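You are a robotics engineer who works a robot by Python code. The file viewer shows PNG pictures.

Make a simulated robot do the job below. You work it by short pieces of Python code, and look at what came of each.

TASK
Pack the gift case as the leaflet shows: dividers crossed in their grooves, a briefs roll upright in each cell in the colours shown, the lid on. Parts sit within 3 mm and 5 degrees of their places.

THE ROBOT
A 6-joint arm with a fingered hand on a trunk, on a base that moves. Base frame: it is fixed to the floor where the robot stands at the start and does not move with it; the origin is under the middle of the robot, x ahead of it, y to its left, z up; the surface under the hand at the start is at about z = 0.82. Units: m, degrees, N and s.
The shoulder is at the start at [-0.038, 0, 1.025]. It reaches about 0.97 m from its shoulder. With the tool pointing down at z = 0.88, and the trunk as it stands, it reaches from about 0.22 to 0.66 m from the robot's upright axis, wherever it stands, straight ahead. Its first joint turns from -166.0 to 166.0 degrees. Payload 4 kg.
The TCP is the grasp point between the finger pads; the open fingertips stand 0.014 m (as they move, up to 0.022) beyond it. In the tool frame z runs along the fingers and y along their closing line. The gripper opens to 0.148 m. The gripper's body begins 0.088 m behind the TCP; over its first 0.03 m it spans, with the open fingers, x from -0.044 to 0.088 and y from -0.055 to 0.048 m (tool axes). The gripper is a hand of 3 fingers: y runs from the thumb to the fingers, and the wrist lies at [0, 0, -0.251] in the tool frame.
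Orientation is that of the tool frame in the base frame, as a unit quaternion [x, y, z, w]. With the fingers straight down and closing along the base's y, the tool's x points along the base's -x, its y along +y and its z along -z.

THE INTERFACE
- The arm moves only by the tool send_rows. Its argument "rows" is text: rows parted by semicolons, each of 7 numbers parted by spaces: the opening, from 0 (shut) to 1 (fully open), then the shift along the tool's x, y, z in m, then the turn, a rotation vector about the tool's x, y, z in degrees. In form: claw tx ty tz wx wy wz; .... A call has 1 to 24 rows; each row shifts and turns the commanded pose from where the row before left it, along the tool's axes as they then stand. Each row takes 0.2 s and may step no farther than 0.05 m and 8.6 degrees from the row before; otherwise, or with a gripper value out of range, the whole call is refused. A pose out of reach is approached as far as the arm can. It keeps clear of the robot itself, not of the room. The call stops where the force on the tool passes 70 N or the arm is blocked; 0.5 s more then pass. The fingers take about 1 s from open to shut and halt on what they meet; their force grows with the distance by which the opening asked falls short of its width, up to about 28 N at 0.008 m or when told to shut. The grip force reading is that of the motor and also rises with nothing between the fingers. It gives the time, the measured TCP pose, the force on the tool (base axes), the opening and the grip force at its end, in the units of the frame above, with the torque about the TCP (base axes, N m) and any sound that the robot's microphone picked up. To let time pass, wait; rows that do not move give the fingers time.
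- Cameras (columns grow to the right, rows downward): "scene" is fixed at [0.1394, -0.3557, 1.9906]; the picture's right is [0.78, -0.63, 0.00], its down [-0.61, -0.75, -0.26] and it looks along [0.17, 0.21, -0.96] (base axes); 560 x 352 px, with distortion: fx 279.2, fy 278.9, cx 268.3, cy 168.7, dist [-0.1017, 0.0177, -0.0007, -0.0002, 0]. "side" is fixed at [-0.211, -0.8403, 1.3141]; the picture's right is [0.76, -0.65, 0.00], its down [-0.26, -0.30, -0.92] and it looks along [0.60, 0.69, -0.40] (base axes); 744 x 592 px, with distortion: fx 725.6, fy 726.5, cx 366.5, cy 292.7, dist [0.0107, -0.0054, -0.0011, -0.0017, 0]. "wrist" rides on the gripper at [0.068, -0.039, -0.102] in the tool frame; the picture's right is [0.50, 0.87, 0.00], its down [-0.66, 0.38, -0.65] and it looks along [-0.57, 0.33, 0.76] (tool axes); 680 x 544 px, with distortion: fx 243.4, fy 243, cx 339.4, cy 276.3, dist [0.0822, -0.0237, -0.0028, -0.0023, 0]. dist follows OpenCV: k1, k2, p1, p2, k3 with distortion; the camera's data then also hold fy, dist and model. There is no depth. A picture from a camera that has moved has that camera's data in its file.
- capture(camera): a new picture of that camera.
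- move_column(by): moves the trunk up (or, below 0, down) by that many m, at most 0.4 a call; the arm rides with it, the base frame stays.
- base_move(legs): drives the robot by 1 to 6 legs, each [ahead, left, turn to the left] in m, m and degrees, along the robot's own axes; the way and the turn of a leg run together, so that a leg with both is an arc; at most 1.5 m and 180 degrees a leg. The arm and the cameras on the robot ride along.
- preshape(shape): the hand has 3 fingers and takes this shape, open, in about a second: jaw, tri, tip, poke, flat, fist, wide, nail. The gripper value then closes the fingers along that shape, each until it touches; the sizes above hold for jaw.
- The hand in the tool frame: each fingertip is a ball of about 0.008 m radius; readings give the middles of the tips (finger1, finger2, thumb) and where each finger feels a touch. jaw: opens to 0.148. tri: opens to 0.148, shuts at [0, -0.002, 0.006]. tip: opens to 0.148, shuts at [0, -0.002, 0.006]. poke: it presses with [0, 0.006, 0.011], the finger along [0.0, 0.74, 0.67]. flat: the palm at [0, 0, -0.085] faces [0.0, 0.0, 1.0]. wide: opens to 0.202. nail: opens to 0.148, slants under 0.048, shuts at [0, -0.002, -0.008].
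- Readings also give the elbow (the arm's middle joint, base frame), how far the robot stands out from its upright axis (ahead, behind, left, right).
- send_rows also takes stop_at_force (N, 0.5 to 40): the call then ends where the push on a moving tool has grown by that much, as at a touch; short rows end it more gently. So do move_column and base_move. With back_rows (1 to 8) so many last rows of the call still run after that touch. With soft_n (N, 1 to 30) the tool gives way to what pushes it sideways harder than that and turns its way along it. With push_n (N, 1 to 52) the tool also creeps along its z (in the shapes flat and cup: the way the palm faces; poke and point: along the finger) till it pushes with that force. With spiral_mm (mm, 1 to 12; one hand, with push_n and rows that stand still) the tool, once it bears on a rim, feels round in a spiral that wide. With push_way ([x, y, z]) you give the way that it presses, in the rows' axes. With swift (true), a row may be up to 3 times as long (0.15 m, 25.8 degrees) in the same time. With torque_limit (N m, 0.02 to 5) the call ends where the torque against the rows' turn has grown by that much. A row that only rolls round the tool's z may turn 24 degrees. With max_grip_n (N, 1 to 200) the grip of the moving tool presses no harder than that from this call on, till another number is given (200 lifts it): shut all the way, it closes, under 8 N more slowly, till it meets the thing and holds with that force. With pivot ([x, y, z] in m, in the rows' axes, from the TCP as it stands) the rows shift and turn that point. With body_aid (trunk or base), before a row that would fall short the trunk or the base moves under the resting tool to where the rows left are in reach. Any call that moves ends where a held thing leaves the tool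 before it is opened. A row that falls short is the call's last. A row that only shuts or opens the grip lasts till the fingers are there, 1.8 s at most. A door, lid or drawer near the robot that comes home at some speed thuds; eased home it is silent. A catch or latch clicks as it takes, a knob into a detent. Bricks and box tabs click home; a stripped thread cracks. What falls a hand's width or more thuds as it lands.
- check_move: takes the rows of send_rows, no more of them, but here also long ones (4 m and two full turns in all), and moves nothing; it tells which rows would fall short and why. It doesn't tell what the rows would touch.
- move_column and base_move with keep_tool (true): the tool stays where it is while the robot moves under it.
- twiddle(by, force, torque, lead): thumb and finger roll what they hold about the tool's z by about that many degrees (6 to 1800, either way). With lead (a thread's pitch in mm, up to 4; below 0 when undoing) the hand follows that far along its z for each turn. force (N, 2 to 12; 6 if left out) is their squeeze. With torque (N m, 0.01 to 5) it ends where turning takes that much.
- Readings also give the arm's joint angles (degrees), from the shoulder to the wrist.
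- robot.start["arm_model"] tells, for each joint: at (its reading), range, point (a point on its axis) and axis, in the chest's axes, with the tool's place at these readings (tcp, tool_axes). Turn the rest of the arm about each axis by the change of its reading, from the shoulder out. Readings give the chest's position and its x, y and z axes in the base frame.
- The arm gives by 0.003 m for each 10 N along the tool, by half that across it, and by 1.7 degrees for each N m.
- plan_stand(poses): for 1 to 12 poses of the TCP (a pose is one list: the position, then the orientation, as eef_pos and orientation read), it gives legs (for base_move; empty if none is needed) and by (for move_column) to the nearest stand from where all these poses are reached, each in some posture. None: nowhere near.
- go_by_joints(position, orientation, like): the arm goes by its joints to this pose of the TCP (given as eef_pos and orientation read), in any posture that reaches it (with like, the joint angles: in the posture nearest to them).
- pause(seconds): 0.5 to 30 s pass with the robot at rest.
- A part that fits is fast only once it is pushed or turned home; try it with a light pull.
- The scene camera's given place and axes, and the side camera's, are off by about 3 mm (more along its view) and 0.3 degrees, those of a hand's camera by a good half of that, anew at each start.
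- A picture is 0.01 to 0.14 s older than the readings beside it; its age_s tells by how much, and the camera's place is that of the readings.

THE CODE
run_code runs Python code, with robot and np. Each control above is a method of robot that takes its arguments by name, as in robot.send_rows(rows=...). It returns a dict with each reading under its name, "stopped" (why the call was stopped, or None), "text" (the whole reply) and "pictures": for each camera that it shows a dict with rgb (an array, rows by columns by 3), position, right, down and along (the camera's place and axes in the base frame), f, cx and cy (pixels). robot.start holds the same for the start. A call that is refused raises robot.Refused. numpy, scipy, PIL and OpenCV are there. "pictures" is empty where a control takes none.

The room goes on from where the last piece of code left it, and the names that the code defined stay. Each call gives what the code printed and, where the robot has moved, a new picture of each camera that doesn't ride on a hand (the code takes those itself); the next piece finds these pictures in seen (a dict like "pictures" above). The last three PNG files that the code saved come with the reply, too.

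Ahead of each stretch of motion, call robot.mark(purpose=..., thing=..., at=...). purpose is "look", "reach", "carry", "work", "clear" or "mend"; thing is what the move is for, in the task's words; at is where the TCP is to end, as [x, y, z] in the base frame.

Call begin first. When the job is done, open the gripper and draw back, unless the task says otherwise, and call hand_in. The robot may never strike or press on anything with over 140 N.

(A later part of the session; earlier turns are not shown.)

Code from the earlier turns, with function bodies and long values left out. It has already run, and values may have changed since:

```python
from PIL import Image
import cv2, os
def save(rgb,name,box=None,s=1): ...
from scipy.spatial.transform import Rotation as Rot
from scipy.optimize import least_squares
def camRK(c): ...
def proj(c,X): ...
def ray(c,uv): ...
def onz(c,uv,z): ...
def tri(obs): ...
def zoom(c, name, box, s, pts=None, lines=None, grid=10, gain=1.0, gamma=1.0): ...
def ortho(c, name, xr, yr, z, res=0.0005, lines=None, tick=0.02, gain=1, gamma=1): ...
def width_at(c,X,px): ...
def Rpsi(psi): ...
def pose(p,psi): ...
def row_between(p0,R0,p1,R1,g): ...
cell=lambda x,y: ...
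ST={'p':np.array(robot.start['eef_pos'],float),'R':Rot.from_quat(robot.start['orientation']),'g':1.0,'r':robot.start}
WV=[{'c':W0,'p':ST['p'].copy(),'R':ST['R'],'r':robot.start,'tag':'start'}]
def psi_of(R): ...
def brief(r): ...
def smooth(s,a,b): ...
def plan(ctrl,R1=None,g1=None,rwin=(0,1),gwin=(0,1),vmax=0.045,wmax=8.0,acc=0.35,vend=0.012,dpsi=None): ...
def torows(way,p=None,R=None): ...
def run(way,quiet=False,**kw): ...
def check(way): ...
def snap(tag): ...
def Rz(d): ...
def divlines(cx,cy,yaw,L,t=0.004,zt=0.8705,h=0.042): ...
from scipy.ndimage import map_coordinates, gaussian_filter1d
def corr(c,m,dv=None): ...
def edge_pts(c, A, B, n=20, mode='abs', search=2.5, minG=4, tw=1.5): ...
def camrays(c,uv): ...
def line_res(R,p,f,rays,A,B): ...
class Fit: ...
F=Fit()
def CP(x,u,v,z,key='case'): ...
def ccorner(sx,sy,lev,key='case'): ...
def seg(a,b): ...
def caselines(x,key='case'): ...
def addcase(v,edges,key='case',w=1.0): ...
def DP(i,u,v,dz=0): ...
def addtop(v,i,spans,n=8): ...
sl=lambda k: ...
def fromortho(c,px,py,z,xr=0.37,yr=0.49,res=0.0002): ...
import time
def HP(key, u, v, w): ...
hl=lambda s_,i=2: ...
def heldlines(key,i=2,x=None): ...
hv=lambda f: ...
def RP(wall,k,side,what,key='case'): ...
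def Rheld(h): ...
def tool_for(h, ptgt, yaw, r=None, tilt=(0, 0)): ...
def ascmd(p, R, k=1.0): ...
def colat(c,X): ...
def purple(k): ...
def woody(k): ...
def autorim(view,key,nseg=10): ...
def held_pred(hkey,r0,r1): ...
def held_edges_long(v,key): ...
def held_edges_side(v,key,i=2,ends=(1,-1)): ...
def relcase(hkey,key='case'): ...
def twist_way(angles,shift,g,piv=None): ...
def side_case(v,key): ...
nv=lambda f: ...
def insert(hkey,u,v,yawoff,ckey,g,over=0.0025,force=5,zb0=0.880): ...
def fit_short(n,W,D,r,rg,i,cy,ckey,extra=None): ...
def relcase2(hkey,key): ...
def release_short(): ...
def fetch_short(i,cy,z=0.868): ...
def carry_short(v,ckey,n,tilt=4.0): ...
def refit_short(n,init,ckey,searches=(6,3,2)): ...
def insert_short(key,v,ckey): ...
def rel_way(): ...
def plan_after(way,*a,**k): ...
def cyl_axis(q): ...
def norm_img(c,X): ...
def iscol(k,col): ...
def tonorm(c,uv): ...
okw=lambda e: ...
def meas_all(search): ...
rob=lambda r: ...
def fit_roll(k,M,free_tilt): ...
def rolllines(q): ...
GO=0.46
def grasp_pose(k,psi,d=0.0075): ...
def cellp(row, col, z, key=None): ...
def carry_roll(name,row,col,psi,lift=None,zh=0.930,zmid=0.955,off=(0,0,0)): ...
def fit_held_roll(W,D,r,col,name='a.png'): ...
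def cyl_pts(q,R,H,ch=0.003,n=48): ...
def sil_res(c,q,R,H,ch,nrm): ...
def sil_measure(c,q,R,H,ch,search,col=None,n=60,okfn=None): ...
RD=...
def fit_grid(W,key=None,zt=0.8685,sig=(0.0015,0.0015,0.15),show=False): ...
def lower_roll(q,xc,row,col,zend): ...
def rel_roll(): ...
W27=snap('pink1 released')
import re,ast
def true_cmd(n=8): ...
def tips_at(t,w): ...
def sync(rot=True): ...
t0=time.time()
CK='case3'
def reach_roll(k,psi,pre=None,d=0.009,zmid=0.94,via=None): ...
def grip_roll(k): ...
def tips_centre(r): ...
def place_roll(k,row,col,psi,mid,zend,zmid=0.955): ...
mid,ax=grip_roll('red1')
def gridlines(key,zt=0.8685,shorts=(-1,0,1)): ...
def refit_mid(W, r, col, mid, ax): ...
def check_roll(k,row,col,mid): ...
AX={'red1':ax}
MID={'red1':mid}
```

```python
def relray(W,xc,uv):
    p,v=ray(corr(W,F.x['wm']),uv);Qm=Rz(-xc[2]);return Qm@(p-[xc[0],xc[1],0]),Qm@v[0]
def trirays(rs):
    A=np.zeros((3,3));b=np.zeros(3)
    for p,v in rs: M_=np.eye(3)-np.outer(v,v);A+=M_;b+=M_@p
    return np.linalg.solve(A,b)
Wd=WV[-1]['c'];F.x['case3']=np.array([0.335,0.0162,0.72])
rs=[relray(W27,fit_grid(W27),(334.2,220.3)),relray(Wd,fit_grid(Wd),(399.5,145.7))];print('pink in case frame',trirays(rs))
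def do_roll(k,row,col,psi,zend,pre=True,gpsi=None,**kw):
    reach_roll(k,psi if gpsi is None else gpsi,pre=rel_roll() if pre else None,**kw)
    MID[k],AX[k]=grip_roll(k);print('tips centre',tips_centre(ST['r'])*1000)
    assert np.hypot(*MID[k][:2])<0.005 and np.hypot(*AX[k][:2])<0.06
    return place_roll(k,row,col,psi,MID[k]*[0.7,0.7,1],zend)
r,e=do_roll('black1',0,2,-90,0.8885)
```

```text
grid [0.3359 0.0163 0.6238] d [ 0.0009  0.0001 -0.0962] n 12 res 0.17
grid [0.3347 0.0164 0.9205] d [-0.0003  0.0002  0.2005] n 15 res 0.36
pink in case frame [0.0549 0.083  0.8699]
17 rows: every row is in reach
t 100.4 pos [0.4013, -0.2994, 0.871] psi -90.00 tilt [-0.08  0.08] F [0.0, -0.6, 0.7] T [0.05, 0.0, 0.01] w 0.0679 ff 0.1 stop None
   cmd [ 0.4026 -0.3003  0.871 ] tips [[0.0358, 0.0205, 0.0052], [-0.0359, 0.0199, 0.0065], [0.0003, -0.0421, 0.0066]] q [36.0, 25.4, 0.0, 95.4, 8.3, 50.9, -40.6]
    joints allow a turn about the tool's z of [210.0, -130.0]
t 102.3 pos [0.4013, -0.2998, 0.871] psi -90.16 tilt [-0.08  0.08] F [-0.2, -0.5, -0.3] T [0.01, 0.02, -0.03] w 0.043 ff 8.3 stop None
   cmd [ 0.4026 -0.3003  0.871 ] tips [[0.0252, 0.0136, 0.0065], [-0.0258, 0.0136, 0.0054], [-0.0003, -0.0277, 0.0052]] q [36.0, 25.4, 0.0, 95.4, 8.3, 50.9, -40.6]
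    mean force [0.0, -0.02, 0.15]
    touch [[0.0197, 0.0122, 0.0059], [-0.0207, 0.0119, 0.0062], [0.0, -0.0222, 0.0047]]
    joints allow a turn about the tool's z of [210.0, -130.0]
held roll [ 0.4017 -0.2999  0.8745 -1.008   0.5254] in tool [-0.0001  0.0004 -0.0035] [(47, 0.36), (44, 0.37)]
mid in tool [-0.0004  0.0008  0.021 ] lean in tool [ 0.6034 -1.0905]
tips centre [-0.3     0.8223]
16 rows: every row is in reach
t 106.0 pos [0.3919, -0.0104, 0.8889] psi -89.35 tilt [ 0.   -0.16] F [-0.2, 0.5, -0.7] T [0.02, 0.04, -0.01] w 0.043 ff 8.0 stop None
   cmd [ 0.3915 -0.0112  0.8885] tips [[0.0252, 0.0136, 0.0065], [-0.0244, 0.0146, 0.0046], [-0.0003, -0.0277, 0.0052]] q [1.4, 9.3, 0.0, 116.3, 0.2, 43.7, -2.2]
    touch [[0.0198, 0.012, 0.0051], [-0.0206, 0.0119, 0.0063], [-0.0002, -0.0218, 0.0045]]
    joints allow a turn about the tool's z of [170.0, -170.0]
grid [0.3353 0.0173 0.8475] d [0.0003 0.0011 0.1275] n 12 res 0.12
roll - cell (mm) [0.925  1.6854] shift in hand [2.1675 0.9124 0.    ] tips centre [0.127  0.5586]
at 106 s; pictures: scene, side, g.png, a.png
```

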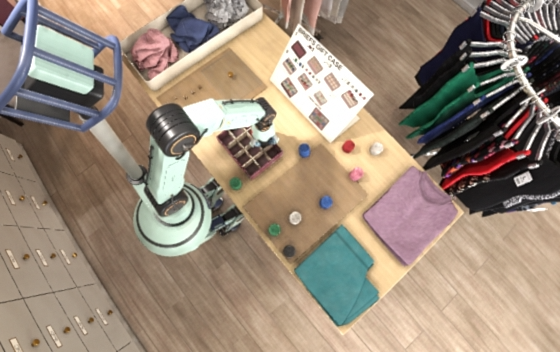

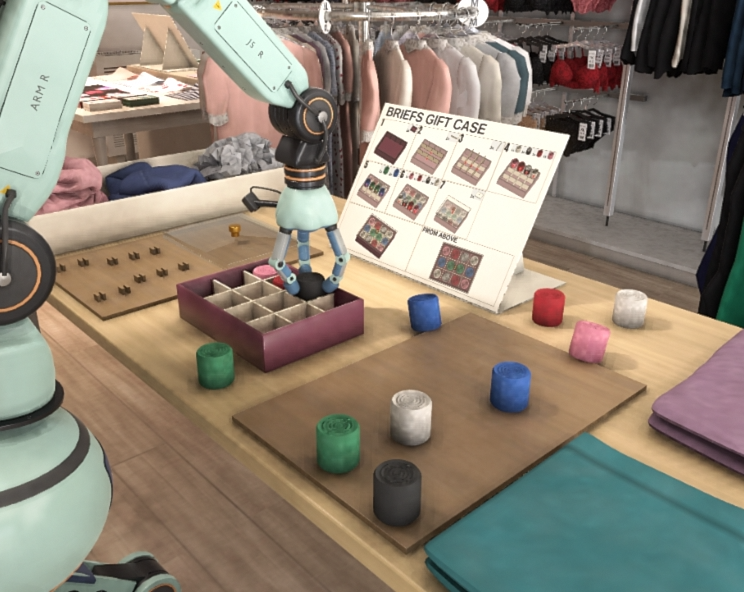

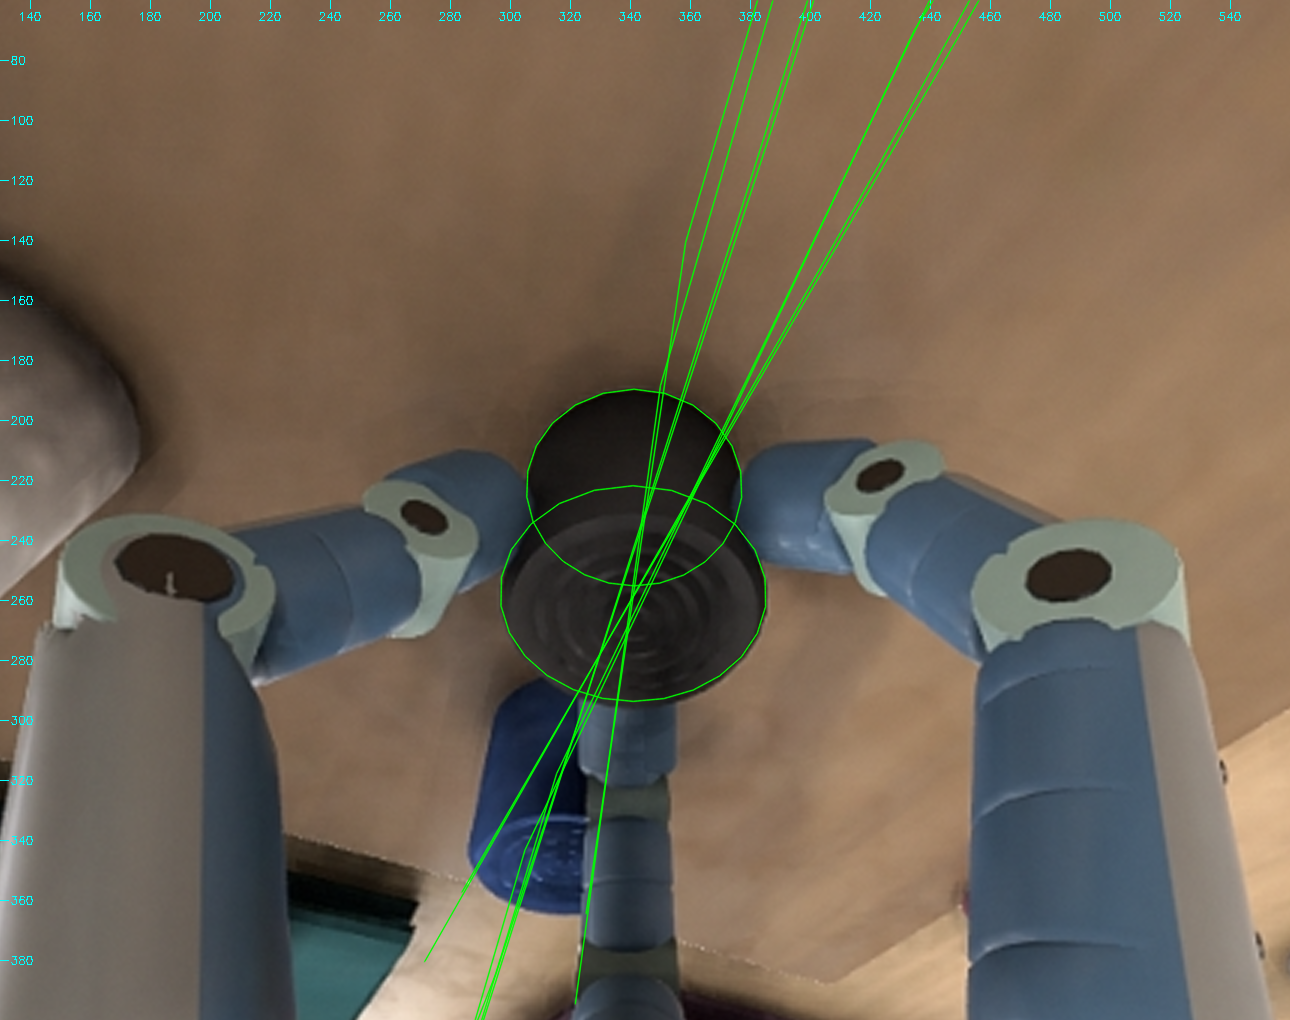

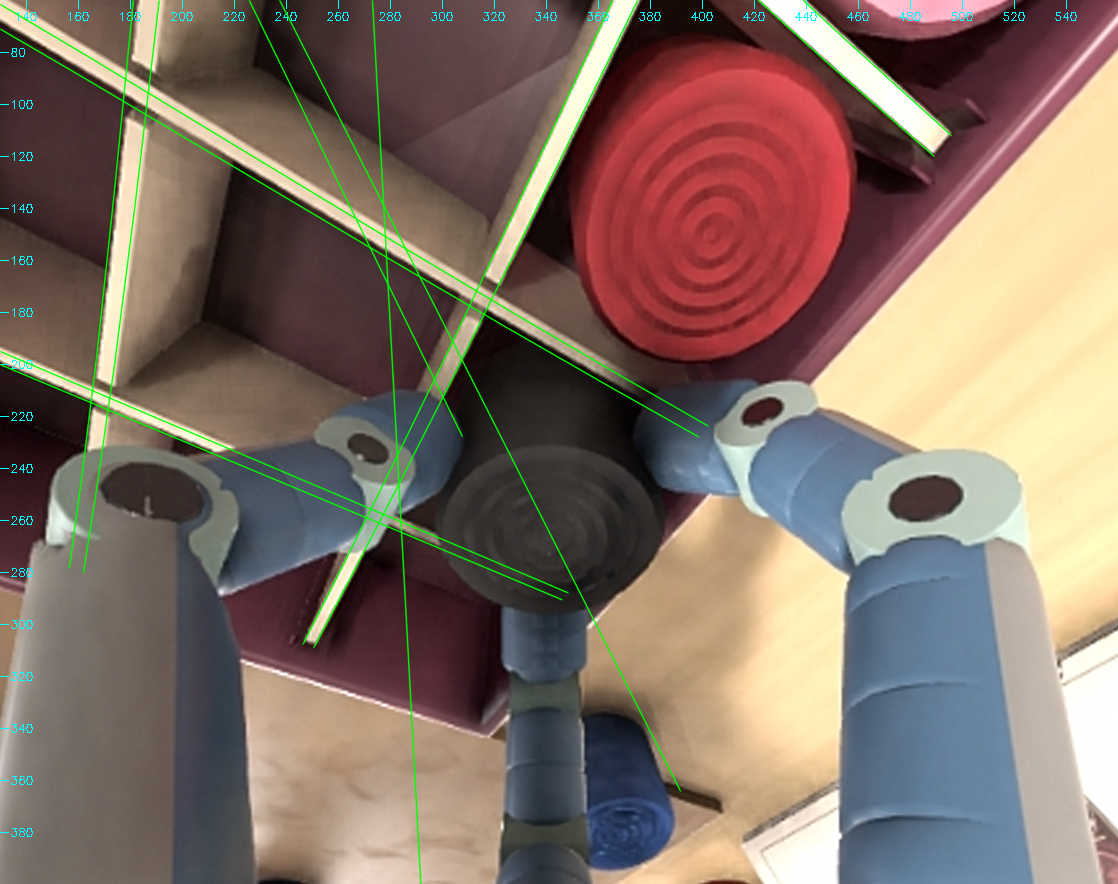

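```python
def casecam(W,xc):
    c=corr(W,F.x['wm']);Qm=Rz(-xc[2]);o=dict(c)
    o['position']=Qm@(c['position']-[xc[0],xc[1],0])
    for k in('right','down','along'): o[k]=Qm@c[k]
    return o
def placed(cams,row,col,colr,zt=0.873,freez=False,show=None,okfn=okw):
    q=np.array([(1-row)*0.0567,(1.5-col)*0.0567,zt,0,0]);q0=q.copy();rd=[RD[0],0.012,RD[2]]
    for s_ in(6,4,2.5):
        M=[]
        for c in cams:
            uv=sil_measure(c,q,RD[0],RD[1],RD[2],s_,colr,n=90,okfn=okfn)
            if len(uv):
                nm=tonorm(c,uv);top=sil_res(c,q,*rd,nm)<s_+1   # keep the part of the outline near the top
                if top.sum()>8: M.append((c,uv[top],nm[top]))
        if not M: print('not seen');return None
        f=lambda z:np.r_[rob(np.concatenate([sil_res(c,q0+np.r_[z*1e-3,0,0],*RD,nm)/0.6 for c,uv,nm in M])),z[2]/(3 if freez else 0.05)]
        q=q0+np.r_[least_squares(f,(q-q0)[:3]*1e3,jac='3-point').x*1e-3,0,0]
    print(colr,(row,col),'off mm',np.round((q-q0)[:3]*1000,1),'|%.1f|'%(1000*np.hypot(*(q-q0)[:2])),[(len(uv),round(float(np.std(sil_res(c,q,*RD,nm))),2)) for c,uv,nm in M])
    if show:
        c,uv,nm=M[-1];ce=proj(c,q[:3]);box=(ce[0]-80,ce[1]-80,ce[0]+80,ce[1]+80);o=zoom(c,None,box,5,lines=rolllines(q)[:1],pts=[q[:3]],grid=20)
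        for u in uv: cv2.circle(o,(int((u[0]-box[0])*5),int((u[1]-box[1])*5)),2,(255,255,0),-1)
        Image.fromarray(o).save(show)
    return q-q0
Wb=WV[-1]['c']
c27=casecam(W27,fit_grid(W27));cr=casecam(Wd,fit_grid(Wd));cb=casecam(Wb,fit_grid(Wb))
placed([c27],0,0,'pink',okfn=None,show='b.png');placed([cr],0,0,'pink',show='a.png');placed([c27,cr],0,0,'pink',freez=True,okfn=None)
placed([cb],0,1,'red',show='c.png');placed([cb],0,1,'red',freez=True);
```

```text
grid [0.3359 0.0163 0.6238] d [ 0.0009  0.0001 -0.0962] n 12 res 0.17
grid [0.3347 0.0164 0.9205] d [-0.0003  0.0002  0.2005] n 15 res 0.36
grid [0.3353 0.0173 0.8475] d [0.0003 0.0011 0.1275] n 12 res 0.12
pink (0, 0) off mm [-2.2 -1.2 -0. ] |2.5| [(43, 1.02)]
pink (0, 0) off mm [-2.6 -1.8 -0. ] |3.2| [(43, 0.45)]
pink (0, 0) off mm [-1.7 -2.4 -2. ] |3.0| [(47, 0.92), (56, 0.44)]
red (0, 1) off mm [-0.5  1.4 -0. ] |1.5| [(29, 0.47)]
red (0, 1) off mm [ 1.   0.7 -2.9] |1.2| [(35, 0.41)]
at 106 s; pictures: b.png, a.png, c.png
```

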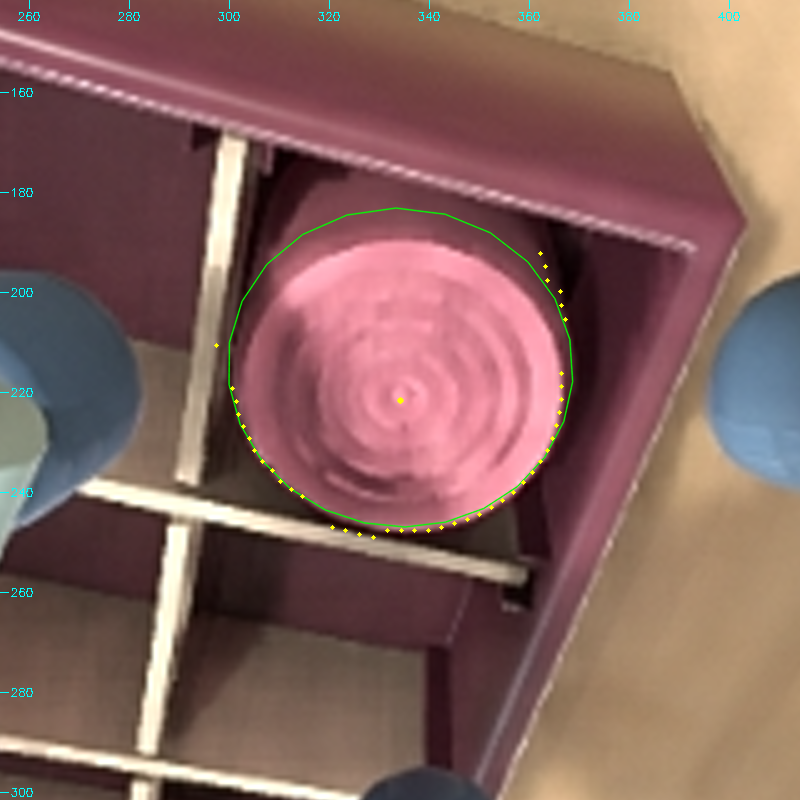

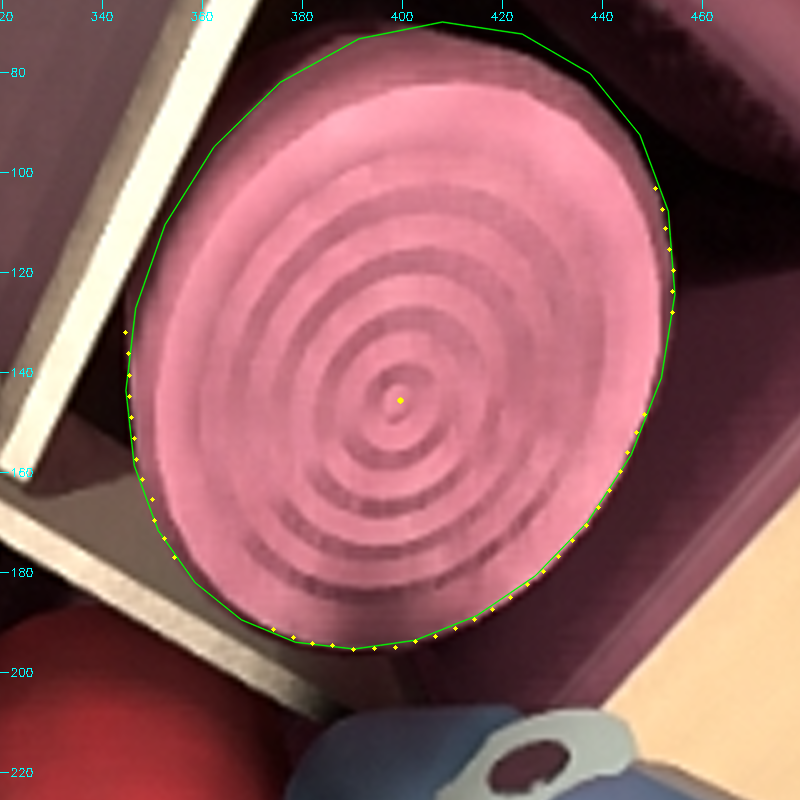

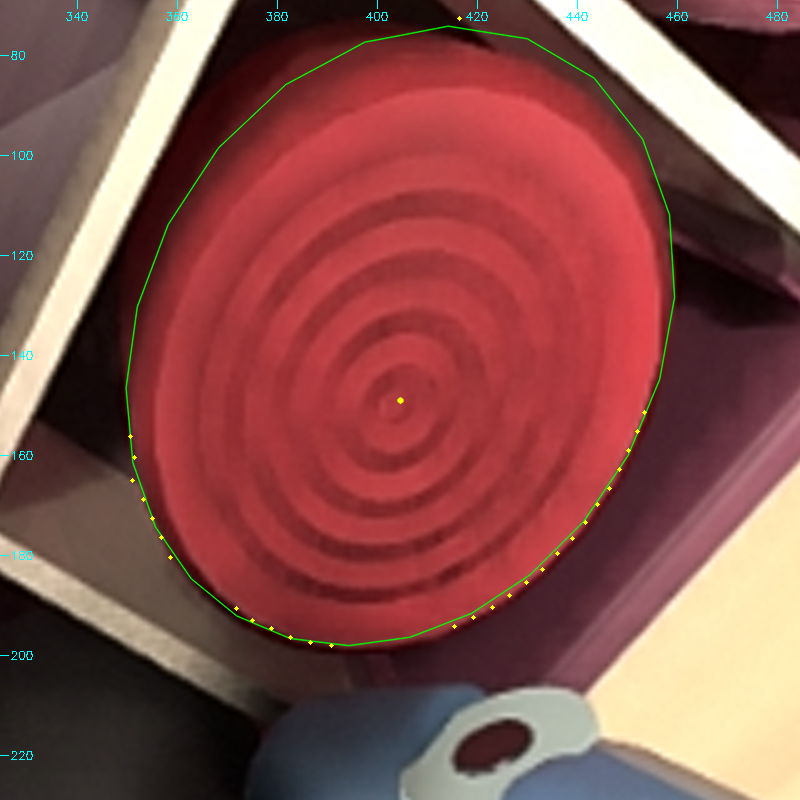

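```python
def check_roll(k,row,col,mid):
    r=ST['r'];W=snap('down '+k);xc=fit_grid(W);WV[-1]['xc']=xc
    cell=np.array([xc[0],xc[1],0])+Rz(xc[2])@np.array([(1-row)*0.0567,(1.5-col)*0.0567,0])
    m=np.array(r['eef_pos'])+Rot.from_quat(r['orientation']).apply(mid);e=(m-cell)[:2]
    print('roll - cell (mm)',e*1000,'tips centre',tips_centre(r)*1000)
    g=[w for w in WV if w['tag']=='grip '+k][-1]['c']
    a=zoom(g,None,(280,170,400,310),4,grid=20,gamma=0.7);b=zoom(W,None,(280,170,400,310),4,grid=20,gamma=0.7)
    Image.fromarray(np.hstack([a,b])).save('g.png')
    zoom(W,'a.png',(0,0,680,420),1.6,grid=40);return e
F.x['case3']=np.array([0.3351,0.0165,0.78])
r,e=do_roll('white1',0,3,-75,0.8925)
placed([casecam(WV[-1]['c'],WV[-1]['xc'])],0,2,'black');
```

```text
17 rows: every row is in reach
t 109.9 pos [0.2849, -0.3416, 0.8715] psi -75.05 tilt [-0.09  0.07] F [-0.4, 0.6, -0.5] T [-0.01, 0.03, 0.0] w 0.0682 ff 0.0 stop None
   cmd [ 0.2868 -0.3428  0.8709] tips [[0.036, 0.0209, 0.0064], [-0.0367, 0.0214, 0.0065], [0.0005, -0.0422, 0.0054]] q [48.7, 19.5, 0.0, 108.8, 11.3, 45.3, -71.2]
    joints allow a turn about the tool's z of [240.0, -100.0]
t 111.7 pos [0.285, -0.3419, 0.8713] psi -75.05 tilt [-0.09  0.07] F [0.7, 0.7, 0.3] T [0.01, 0.0, 0.02] w 0.0439 ff 7.5 stop None
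   cmd [ 0.2868 -0.3428  0.8709] tips [[0.0253, 0.0142, 0.0051], [-0.0251, 0.0139, 0.0049], [0.0004, -0.0286, 0.0051]] q [48.7, 19.5, 0.0, 108.8, 11.3, 45.3, -71.2]
    mean force [-0.1, -0.07, -0.19]
    touch [[0.0204, 0.0114, 0.0053], [-0.0197, 0.0121, 0.0068], [0.0002, -0.0229, 0.0048]]
    joints allow a turn about the tool's z of [240.0, -100.0]
held roll [ 0.2843 -0.3421  0.8752 -1.3352  0.6708] in tool [-0.     -0.0008 -0.0039] [(38, 0.53), (32, 0.25)]
mid in tool [-0.0005 -0.0003  0.0206] lean in tool [ 1.0833 -1.1865]
tips centre [0.1826 0.1696]
16 rows: every row is in reach
t 115.2 pos [0.3941, -0.0678, 0.8947] psi -74.15 tilt [ 0.02 -0.16] F [0.6, 0.3, -0.6] T [-0.02, -0.01, -0.02] w 0.0443 ff 7.9 stop None
   cmd [ 0.393  -0.0674  0.8925] tips [[0.0253, 0.0142, 0.0051], [-0.0254, 0.0157, 0.0061], [0.0004, -0.0286, 0.0051]] q [9.5, 9.8, 0.0, 114.7, 2.3, 44.8, -26.8]
    touch [[0.0198, 0.0125, 0.0058], [-0.0204, 0.0113, 0.0062], [-0.0001, -0.0236, 0.0054]]
    joints allow a turn about the tool's z of [200.0, -140.0]
grid [0.3349 0.0158 0.9438] d [-0.0002 -0.0007  0.1638] n 9 res 0.10
roll - cell (mm) [1.0475 0.0807] tips centre [-0.476   0.5527]
black (0, 2) off mm [ 2.7  0.8 -0. ] |2.8| [(35, 0.63)]
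at 115 s; pictures: scene, side, g.png, a.png
```

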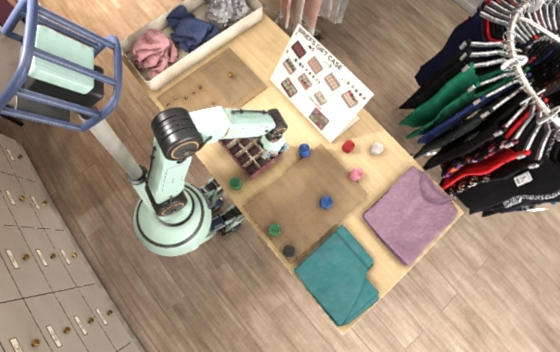

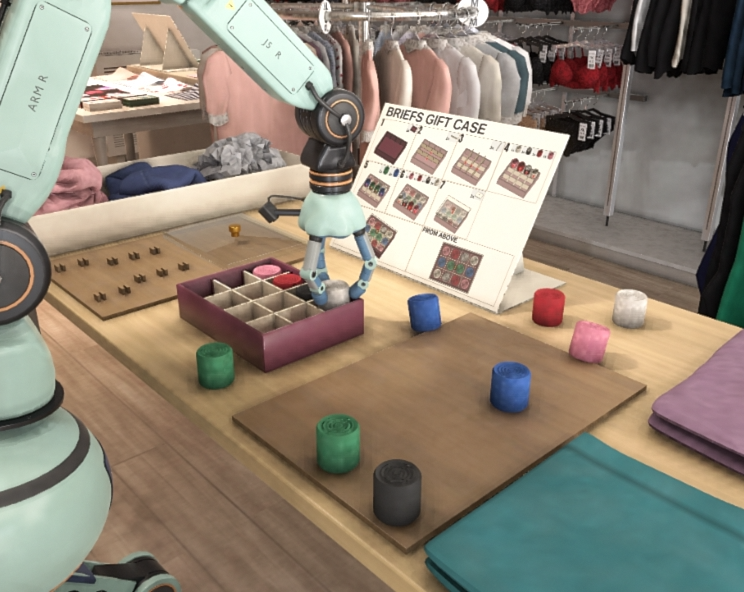

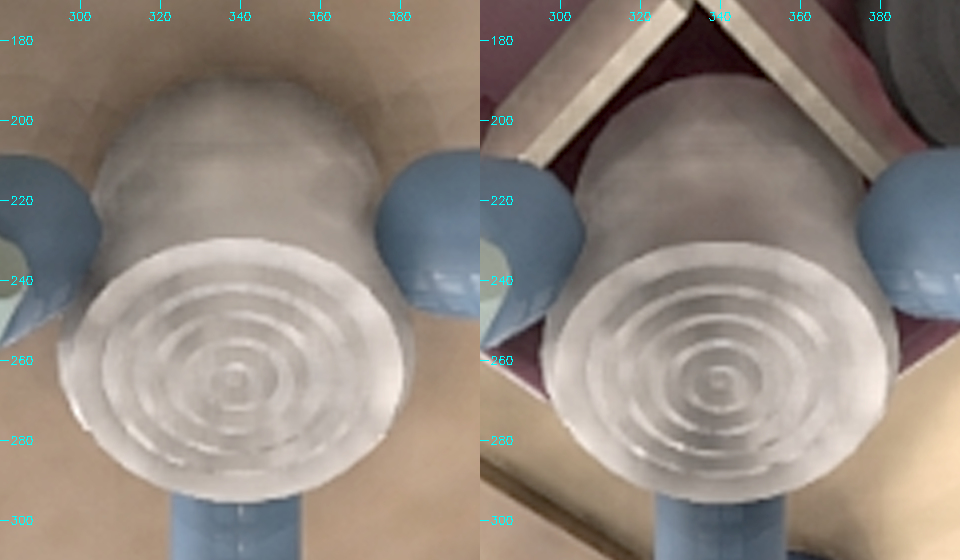

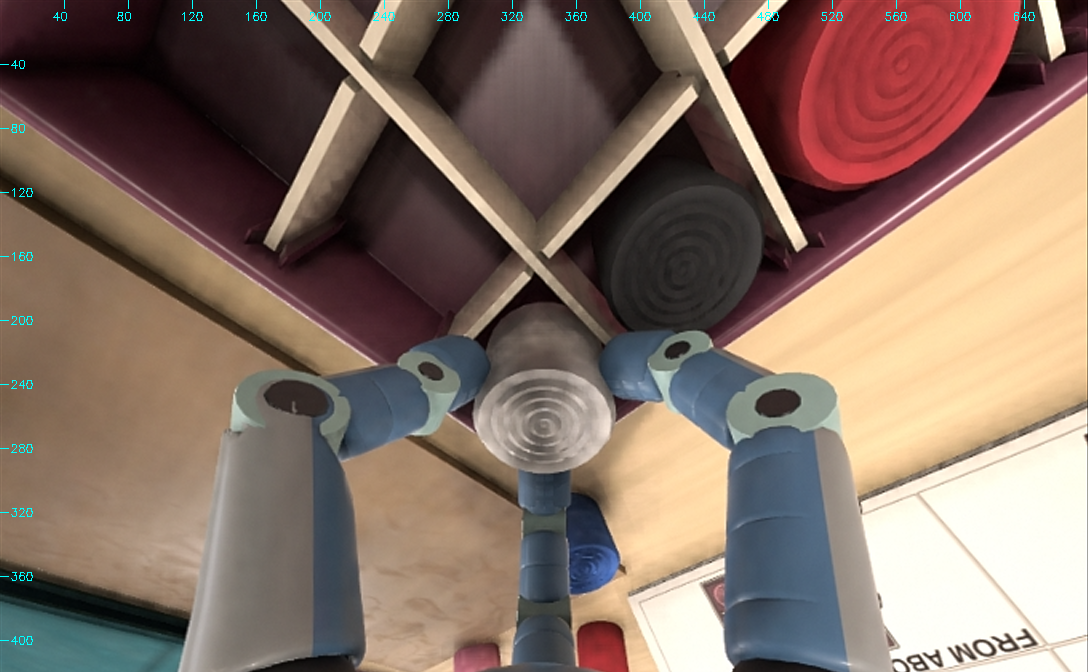

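```python
def ring_centre(c,row,col,z=0.8722):
    c0=np.array([(1-row)*0.0567,(1.5-col)*0.0567]);img=np.asarray(c['rgb']).astype(np.float32).mean(2)
    rr=np.arange(0.001,0.0165,0.0003);tt=np.linspace(0,2*np.pi,72,endpoint=False)
    def score(o):
        X=np.stack([c0[0]+o[0]+rr[:,None]*np.cos(tt),c0[1]+o[1]+rr[:,None]*np.sin(tt),np.full((len(rr),len(tt)),z)],-1);uv=proj(c,X)
        if uv[...,0].min()<0 or uv[...,1].min()<0 or uv[...,0].max()>img.shape[1]-1 or uv[...,1].max()>img.shape[0]-1: return 0
        I=np.log(map_coordinates(img,[uv[...,1],uv[...,0]],order=1)+8);I=I-gaussian_filter1d(I,5,axis=0)
        I=np.clip(I,-0.08,0.08);return (I.mean(1)**2).sum()/(I**2).mean(1).sum()
    g=np.arange(-0.0045,0.0046,0.0005);S=np.array([[score((a,b)) for b in g] for a in g]);i,j=np.unravel_index(S.argmax(),S.shape)
    g2=np.arange(-0.0005,0.00051,0.0001);S2=np.array([[score((g[i]+a,g[j]+b)) for b in g2] for a in g2]);k,l=np.unravel_index(S2.argmax(),S2.shape)
    return np.array([g[i]+g2[k],g[j]+g2[l]]),S2.max()
OBS={}
def survey(c,cells,tag=''):
    for rc in cells:
        X=np.array([(1-rc[0])*0.0567,(1.5-rc[1])*0.0567,0.8722]);v=X-c['position']
        if v@c['along']/np.linalg.norm(v)<0.55: continue
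        o,s_=ring_centre(c,*rc)
        if s_>0.25: 
            d=np.r_[X[:2]+o,X[2]]-c['position'];OBS.setdefault(rc,[]).append((c['position'],d/np.linalg.norm(d),o,s_));print(tag,rc,np.round(o*1000,1),'score %.2f'%s_,'slope',np.round(d[:2]/-d[2],2))
cw=casecam(WV[-1]['c'],WV[-1]['xc'])
survey(c27,[(0,0)],'27');survey(cr,[(0,0)],'r');survey(cb,[(0,1)],'b');survey(cw,[(0,1),(0,2)],'w')
def caseortho(c,name,z=0.8722,res=0.0002,gamma=0.6):
    L=[[np.array([(1-r_)*0.0567+0.003*np.cos(t),(1.5-c_)*0.0567+0.003*np.sin(t),0]) for t in np.linspace(0,6.284,24)] for r_ in range(3) for c_ in range(4)]
    return ortho(c,name,(-0.095,0.095),(-0.125,0.125),z,res=res,lines=L,gamma=gamma)
caseortho(cw,'a.png');
```

```text
27 (0, 0) [-2.3 -1.7] score 0.36 slope [ 0.11 -0.53]
r (0, 0) [-3.  -1.6] score 0.62 slope [ 0.3 -0.1]
b (0, 1) [-0.8  1.6] score 0.61 slope [ 0.33 -0.1 ]
w (0, 2) [2.3 2.1] score 0.58 slope [0.46 0.01]
at 115 s; pictures: a.png
```

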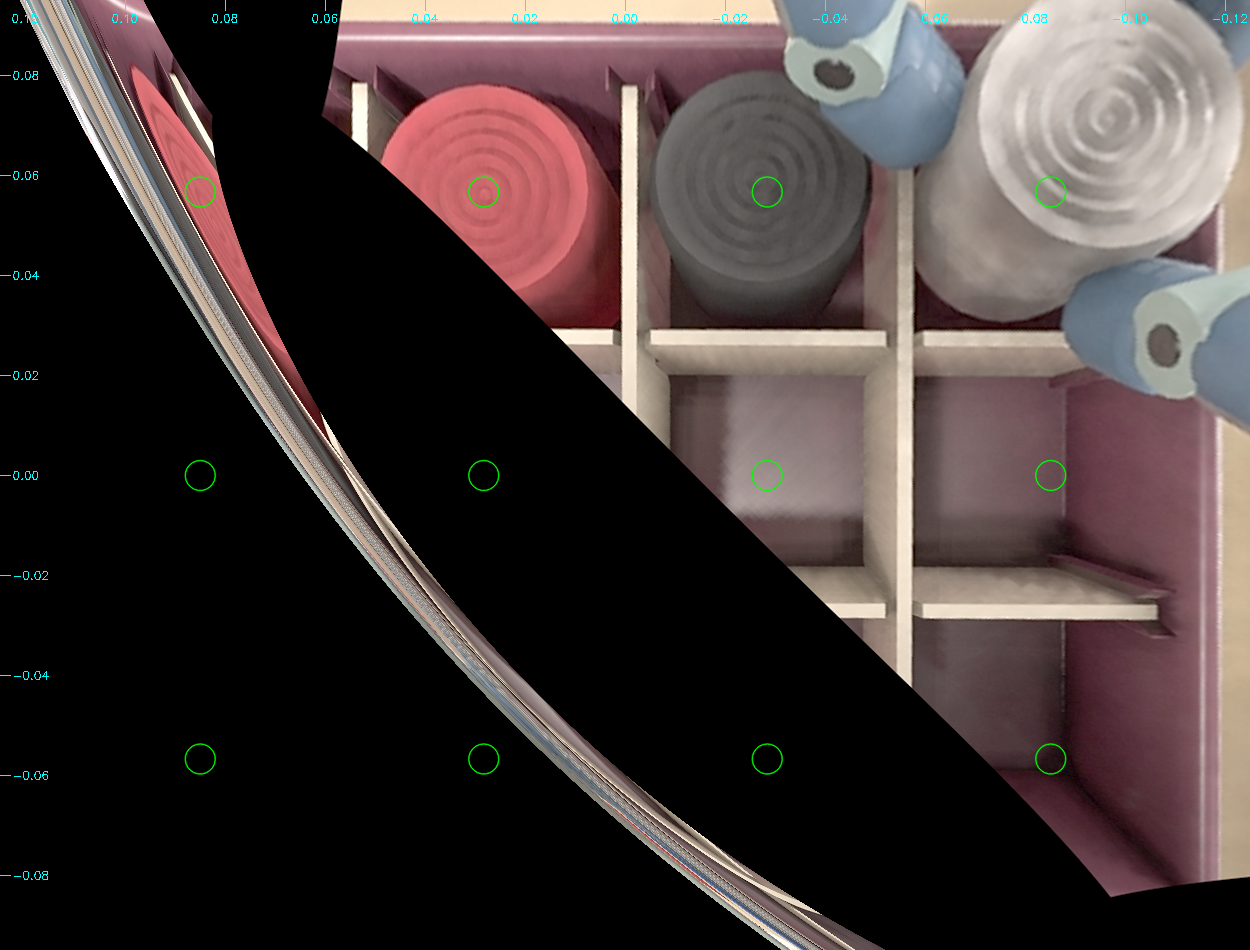

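```python
robot.mark(purpose='carry',thing='white roll',at=list(ST['p']+[0,0,-0.0015]))
p=ST['p']+[-0.0004,0,-0.0015]
r=run([(p,ST['R'],0.0)]*3,max_grip_n=1.5)
e=check_roll('white1',0,3,MID['white1']*[0.7,0.7,1])
```

```text
t 116.3 pos [0.3937, -0.0671, 0.8913] psi -74.15 tilt [ 0.02 -0.16] F [-0.3, -0.1, 0.0] T [0.0, 0.01, -0.01] w 0.045 ff 1.2 stop None
   cmd [ 0.3926 -0.0674  0.891 ] tips [[0.0262, 0.0158, 0.0054], [-0.0263, 0.0157, 0.0061], [-0.0001, -0.0297, 0.0057]] q [9.4, 9.9, 0.0, 115.0, 2.3, 44.4, -26.7]
    mean force [0.09, -0.19, -0.45]
    touch [[0.0198, 0.0128, 0.0068], [-0.0204, 0.012, 0.0059], [0.0007, -0.0239, 0.0048]]
    joints allow a turn about the tool's z of [200.0, -140.0]
grid [0.3354 0.0157 0.9099] d [ 0.0003 -0.0008  0.1299] n 9 res 0.09
roll - cell (mm) [0.1977 0.9044] tips centre [-0.0212  0.6054]
at 116 s; pictures: scene, side, g.png, a.png
```

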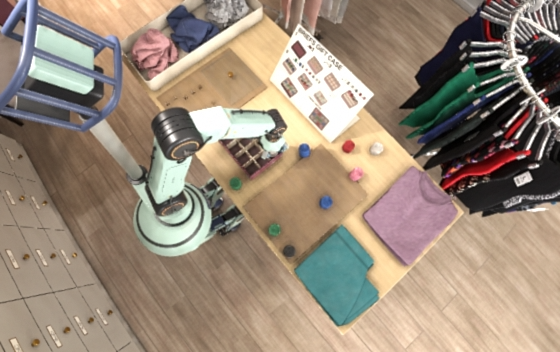

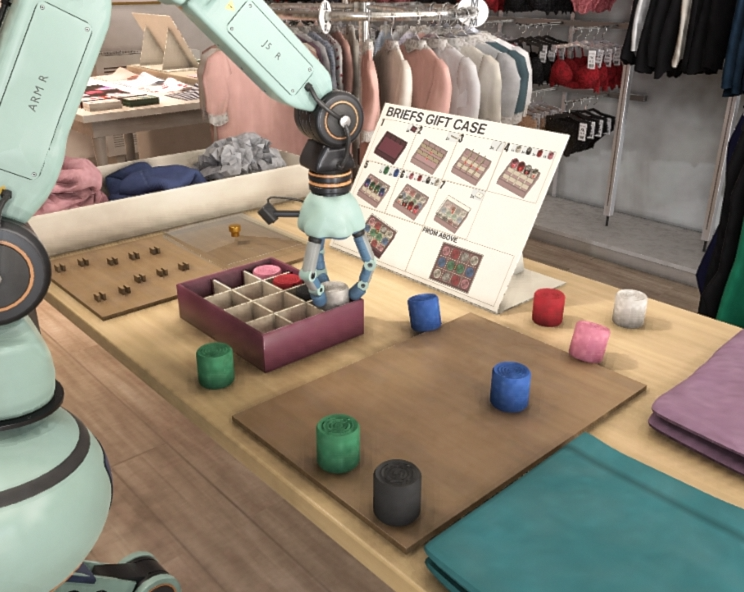

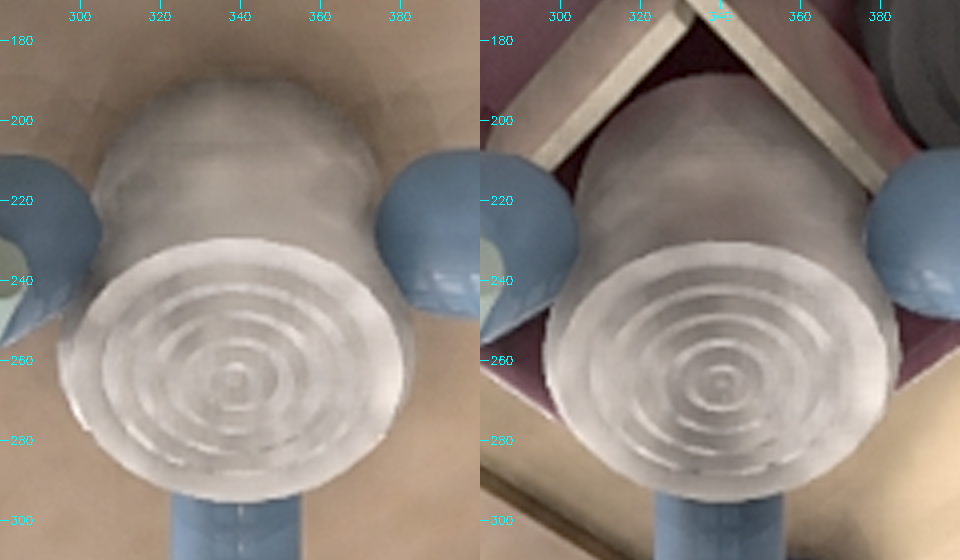

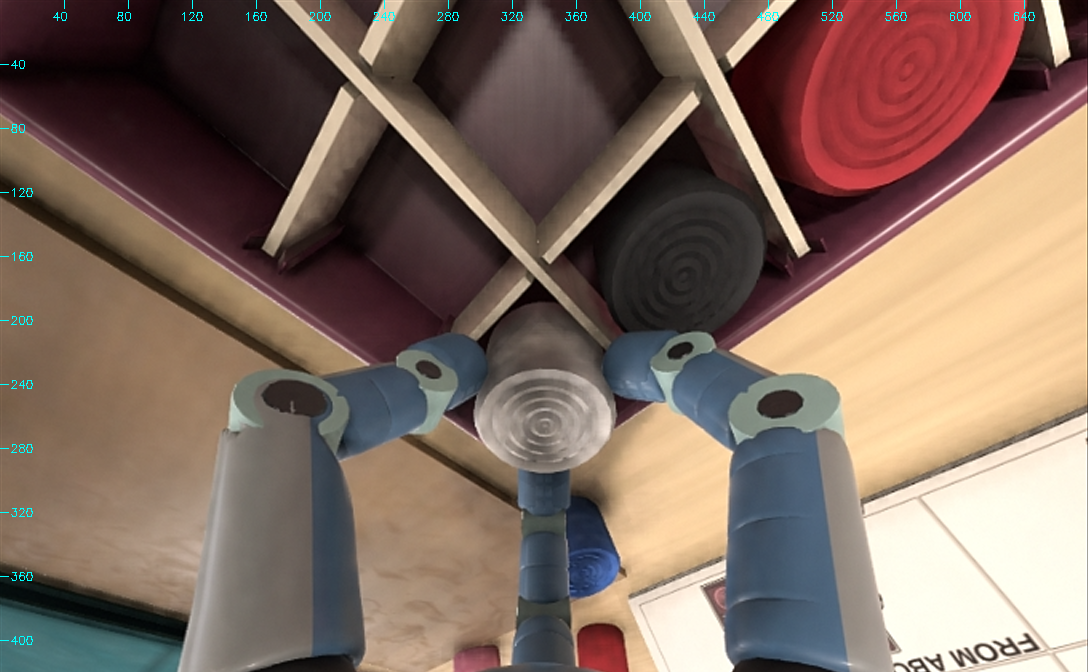

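```python
def let_go(k,row,col):
    robot.mark(purpose='clear',thing=k[:-1]+' roll',at=list(ST['p']+[0,0,0.03]))
    r=run([(ST['p'],ST['R'],0.345)])
    W=snap('free '+k);xc=fit_grid(W);WV[-1]['xc']=xc;c=casecam(W,xc)
    survey(c,[(a,b) for a in range(3) for b in range(4) if (a,b) in FILLED or (a,b)==(row,col)],'free');FILLED.add((row,col))
    caseortho(c,'a.png',res=0.00025);return c
FILLED={(0,0),(0,1),(0,2)}
c=let_go('white1',0,3)
```

```text
t 117.0 pos [0.3935, -0.067, 0.8915] psi -74.15 tilt [ 0.02 -0.16] F [-0.4, -0.2, 0.5] T [0.01, 0.04, 0.02] w 0.0498 ff 0.0 stop None
   cmd [ 0.3926 -0.0674  0.891 ] tips [[0.0276, 0.0161, 0.006], [-0.0268, 0.0151, 0.0063], [0.0002, -0.032, 0.0052]] q [9.4, 9.8, 0.0, 115.0, 2.2, 44.5, -26.7]
    mean force [-0.22, 0.1, -0.15]
    touch [None, [-0.0249, 0.0202, 0.0142], None]
    joints allow a turn about the tool's z of [200.0, -140.0]
grid [0.3355 0.0159 0.8578] d [ 0.0004 -0.0006  0.0778] n 9 res 0.08
free (0, 2) [2.4 2. ] score 0.47 slope [0.48 0.01]
free (0, 3) [2.7 3.4] score 0.39 slope [ 0.48 -0.46]
at 117 s; pictures: scene, side, a.png
```

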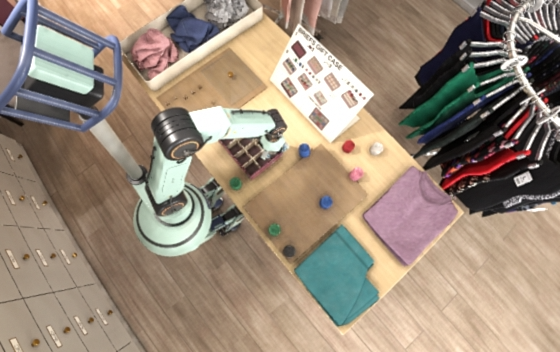

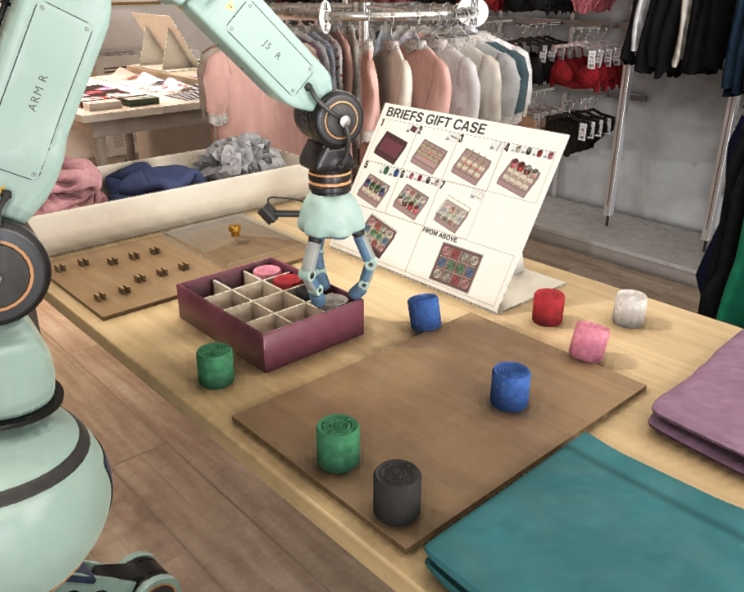

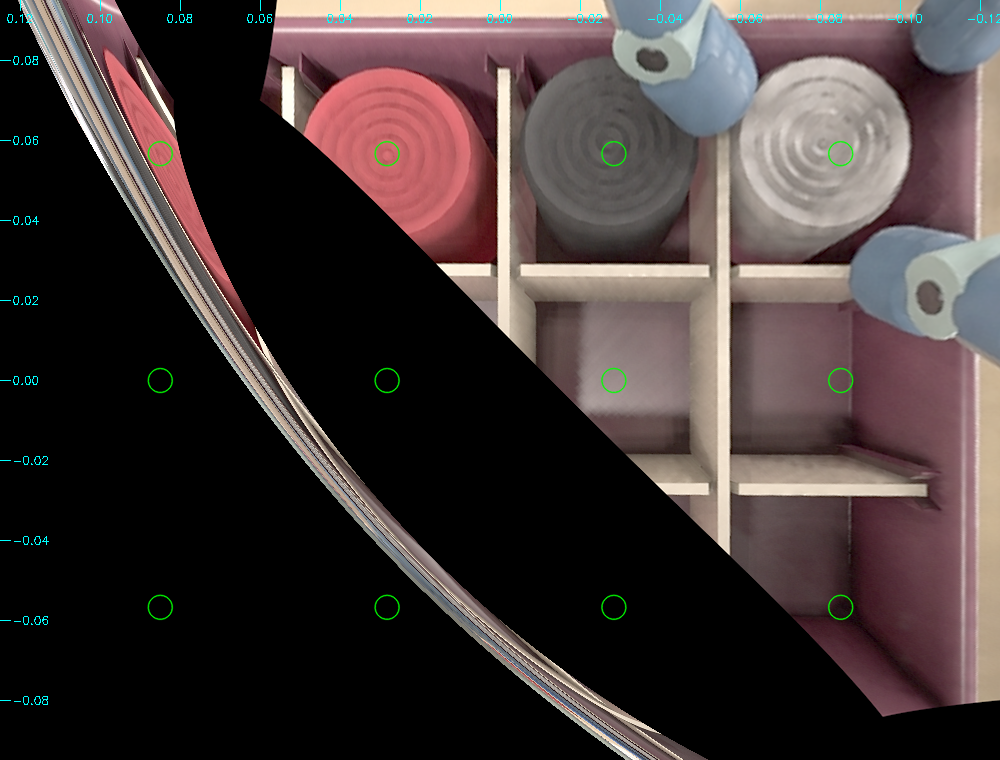

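```python
def over_roll(row,col,off,g=0.125,z=0.8935):
    return cellp(row,col,z)+Rz(F.x[CK][2])@np.array([off[0],off[1],0])
robot.mark(purpose='mend',thing='white roll, to its cell\'s middle',at=list(cellp(0,3,0.889)))
p=over_roll(0,3,(0.0027,0.0034));R=ST['R']
r=run([(ST['p']+[0,0,0.002],R,0.30),((ST['p']+p)/2+[0,0,0.002],R,0.2),(p,R,0.125)],max_grip_n=8)
r=run([(p+[0,0,-z],R,0.125) for z in(0.002,0.0035,0.005,0.0065,0.008)],stop_at_force=2.5)
W=snap('press white');zoom(W,'a.png',(240,130,440,330),5,grid=20,gamma=0.8)
```

```text
t 118.1 pos [0.3957, -0.0645, 0.8926] psi -74.15 tilt [ 0.02 -0.16] F [0.5, 0.5, 0.5] T [0.01, -0.01, 0.0] w 0.0226 ff 5.2 stop None
   cmd [ 0.3956 -0.0643  0.8935] tips [[0.0168, 0.0091, 0.0058], [-0.0176, 0.0097, 0.0067], [0.0002, -0.0207, 0.0054]] q [8.9, 9.9, 0.0, 114.5, 2.1, 44.8, -26.1]
    joints allow a turn about the tool's z of [200.0, -140.0]
t 119.8 pos [0.3951, -0.0632, 0.8872] psi -74.15 tilt [ 0.02 -0.16] F [0.2, 0.1, 1.3] T [-0.02, -0.02, 0.01] w 0.0192 ff 0.1 stop stopped in row 5: the force on the tool changed by as much as was asked; the commanded pose now lies on the row's line, as far along as the tool got
   cmd [ 0.3951 -0.0632  0.8872] tips [[0.015, 0.0078, 0.0063], [-0.0148, 0.008, 0.0064], [0.0003, -0.0162, 0.0053]] q [8.9, 10.4, 0.0, 114.9, 2.1, 44.0, -26.1]
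    touch [None, [-0.0131, 0.0073, 0.0151], None]
    joints allow a turn about the tool's z of [200.0, -140.0]
    stopped in row 5 the force on the tool changed by as much as was asked; the commanded pose now lies on the row's line, as far along as the tool got
at 120 s; pictures: scene, side, a.png
```

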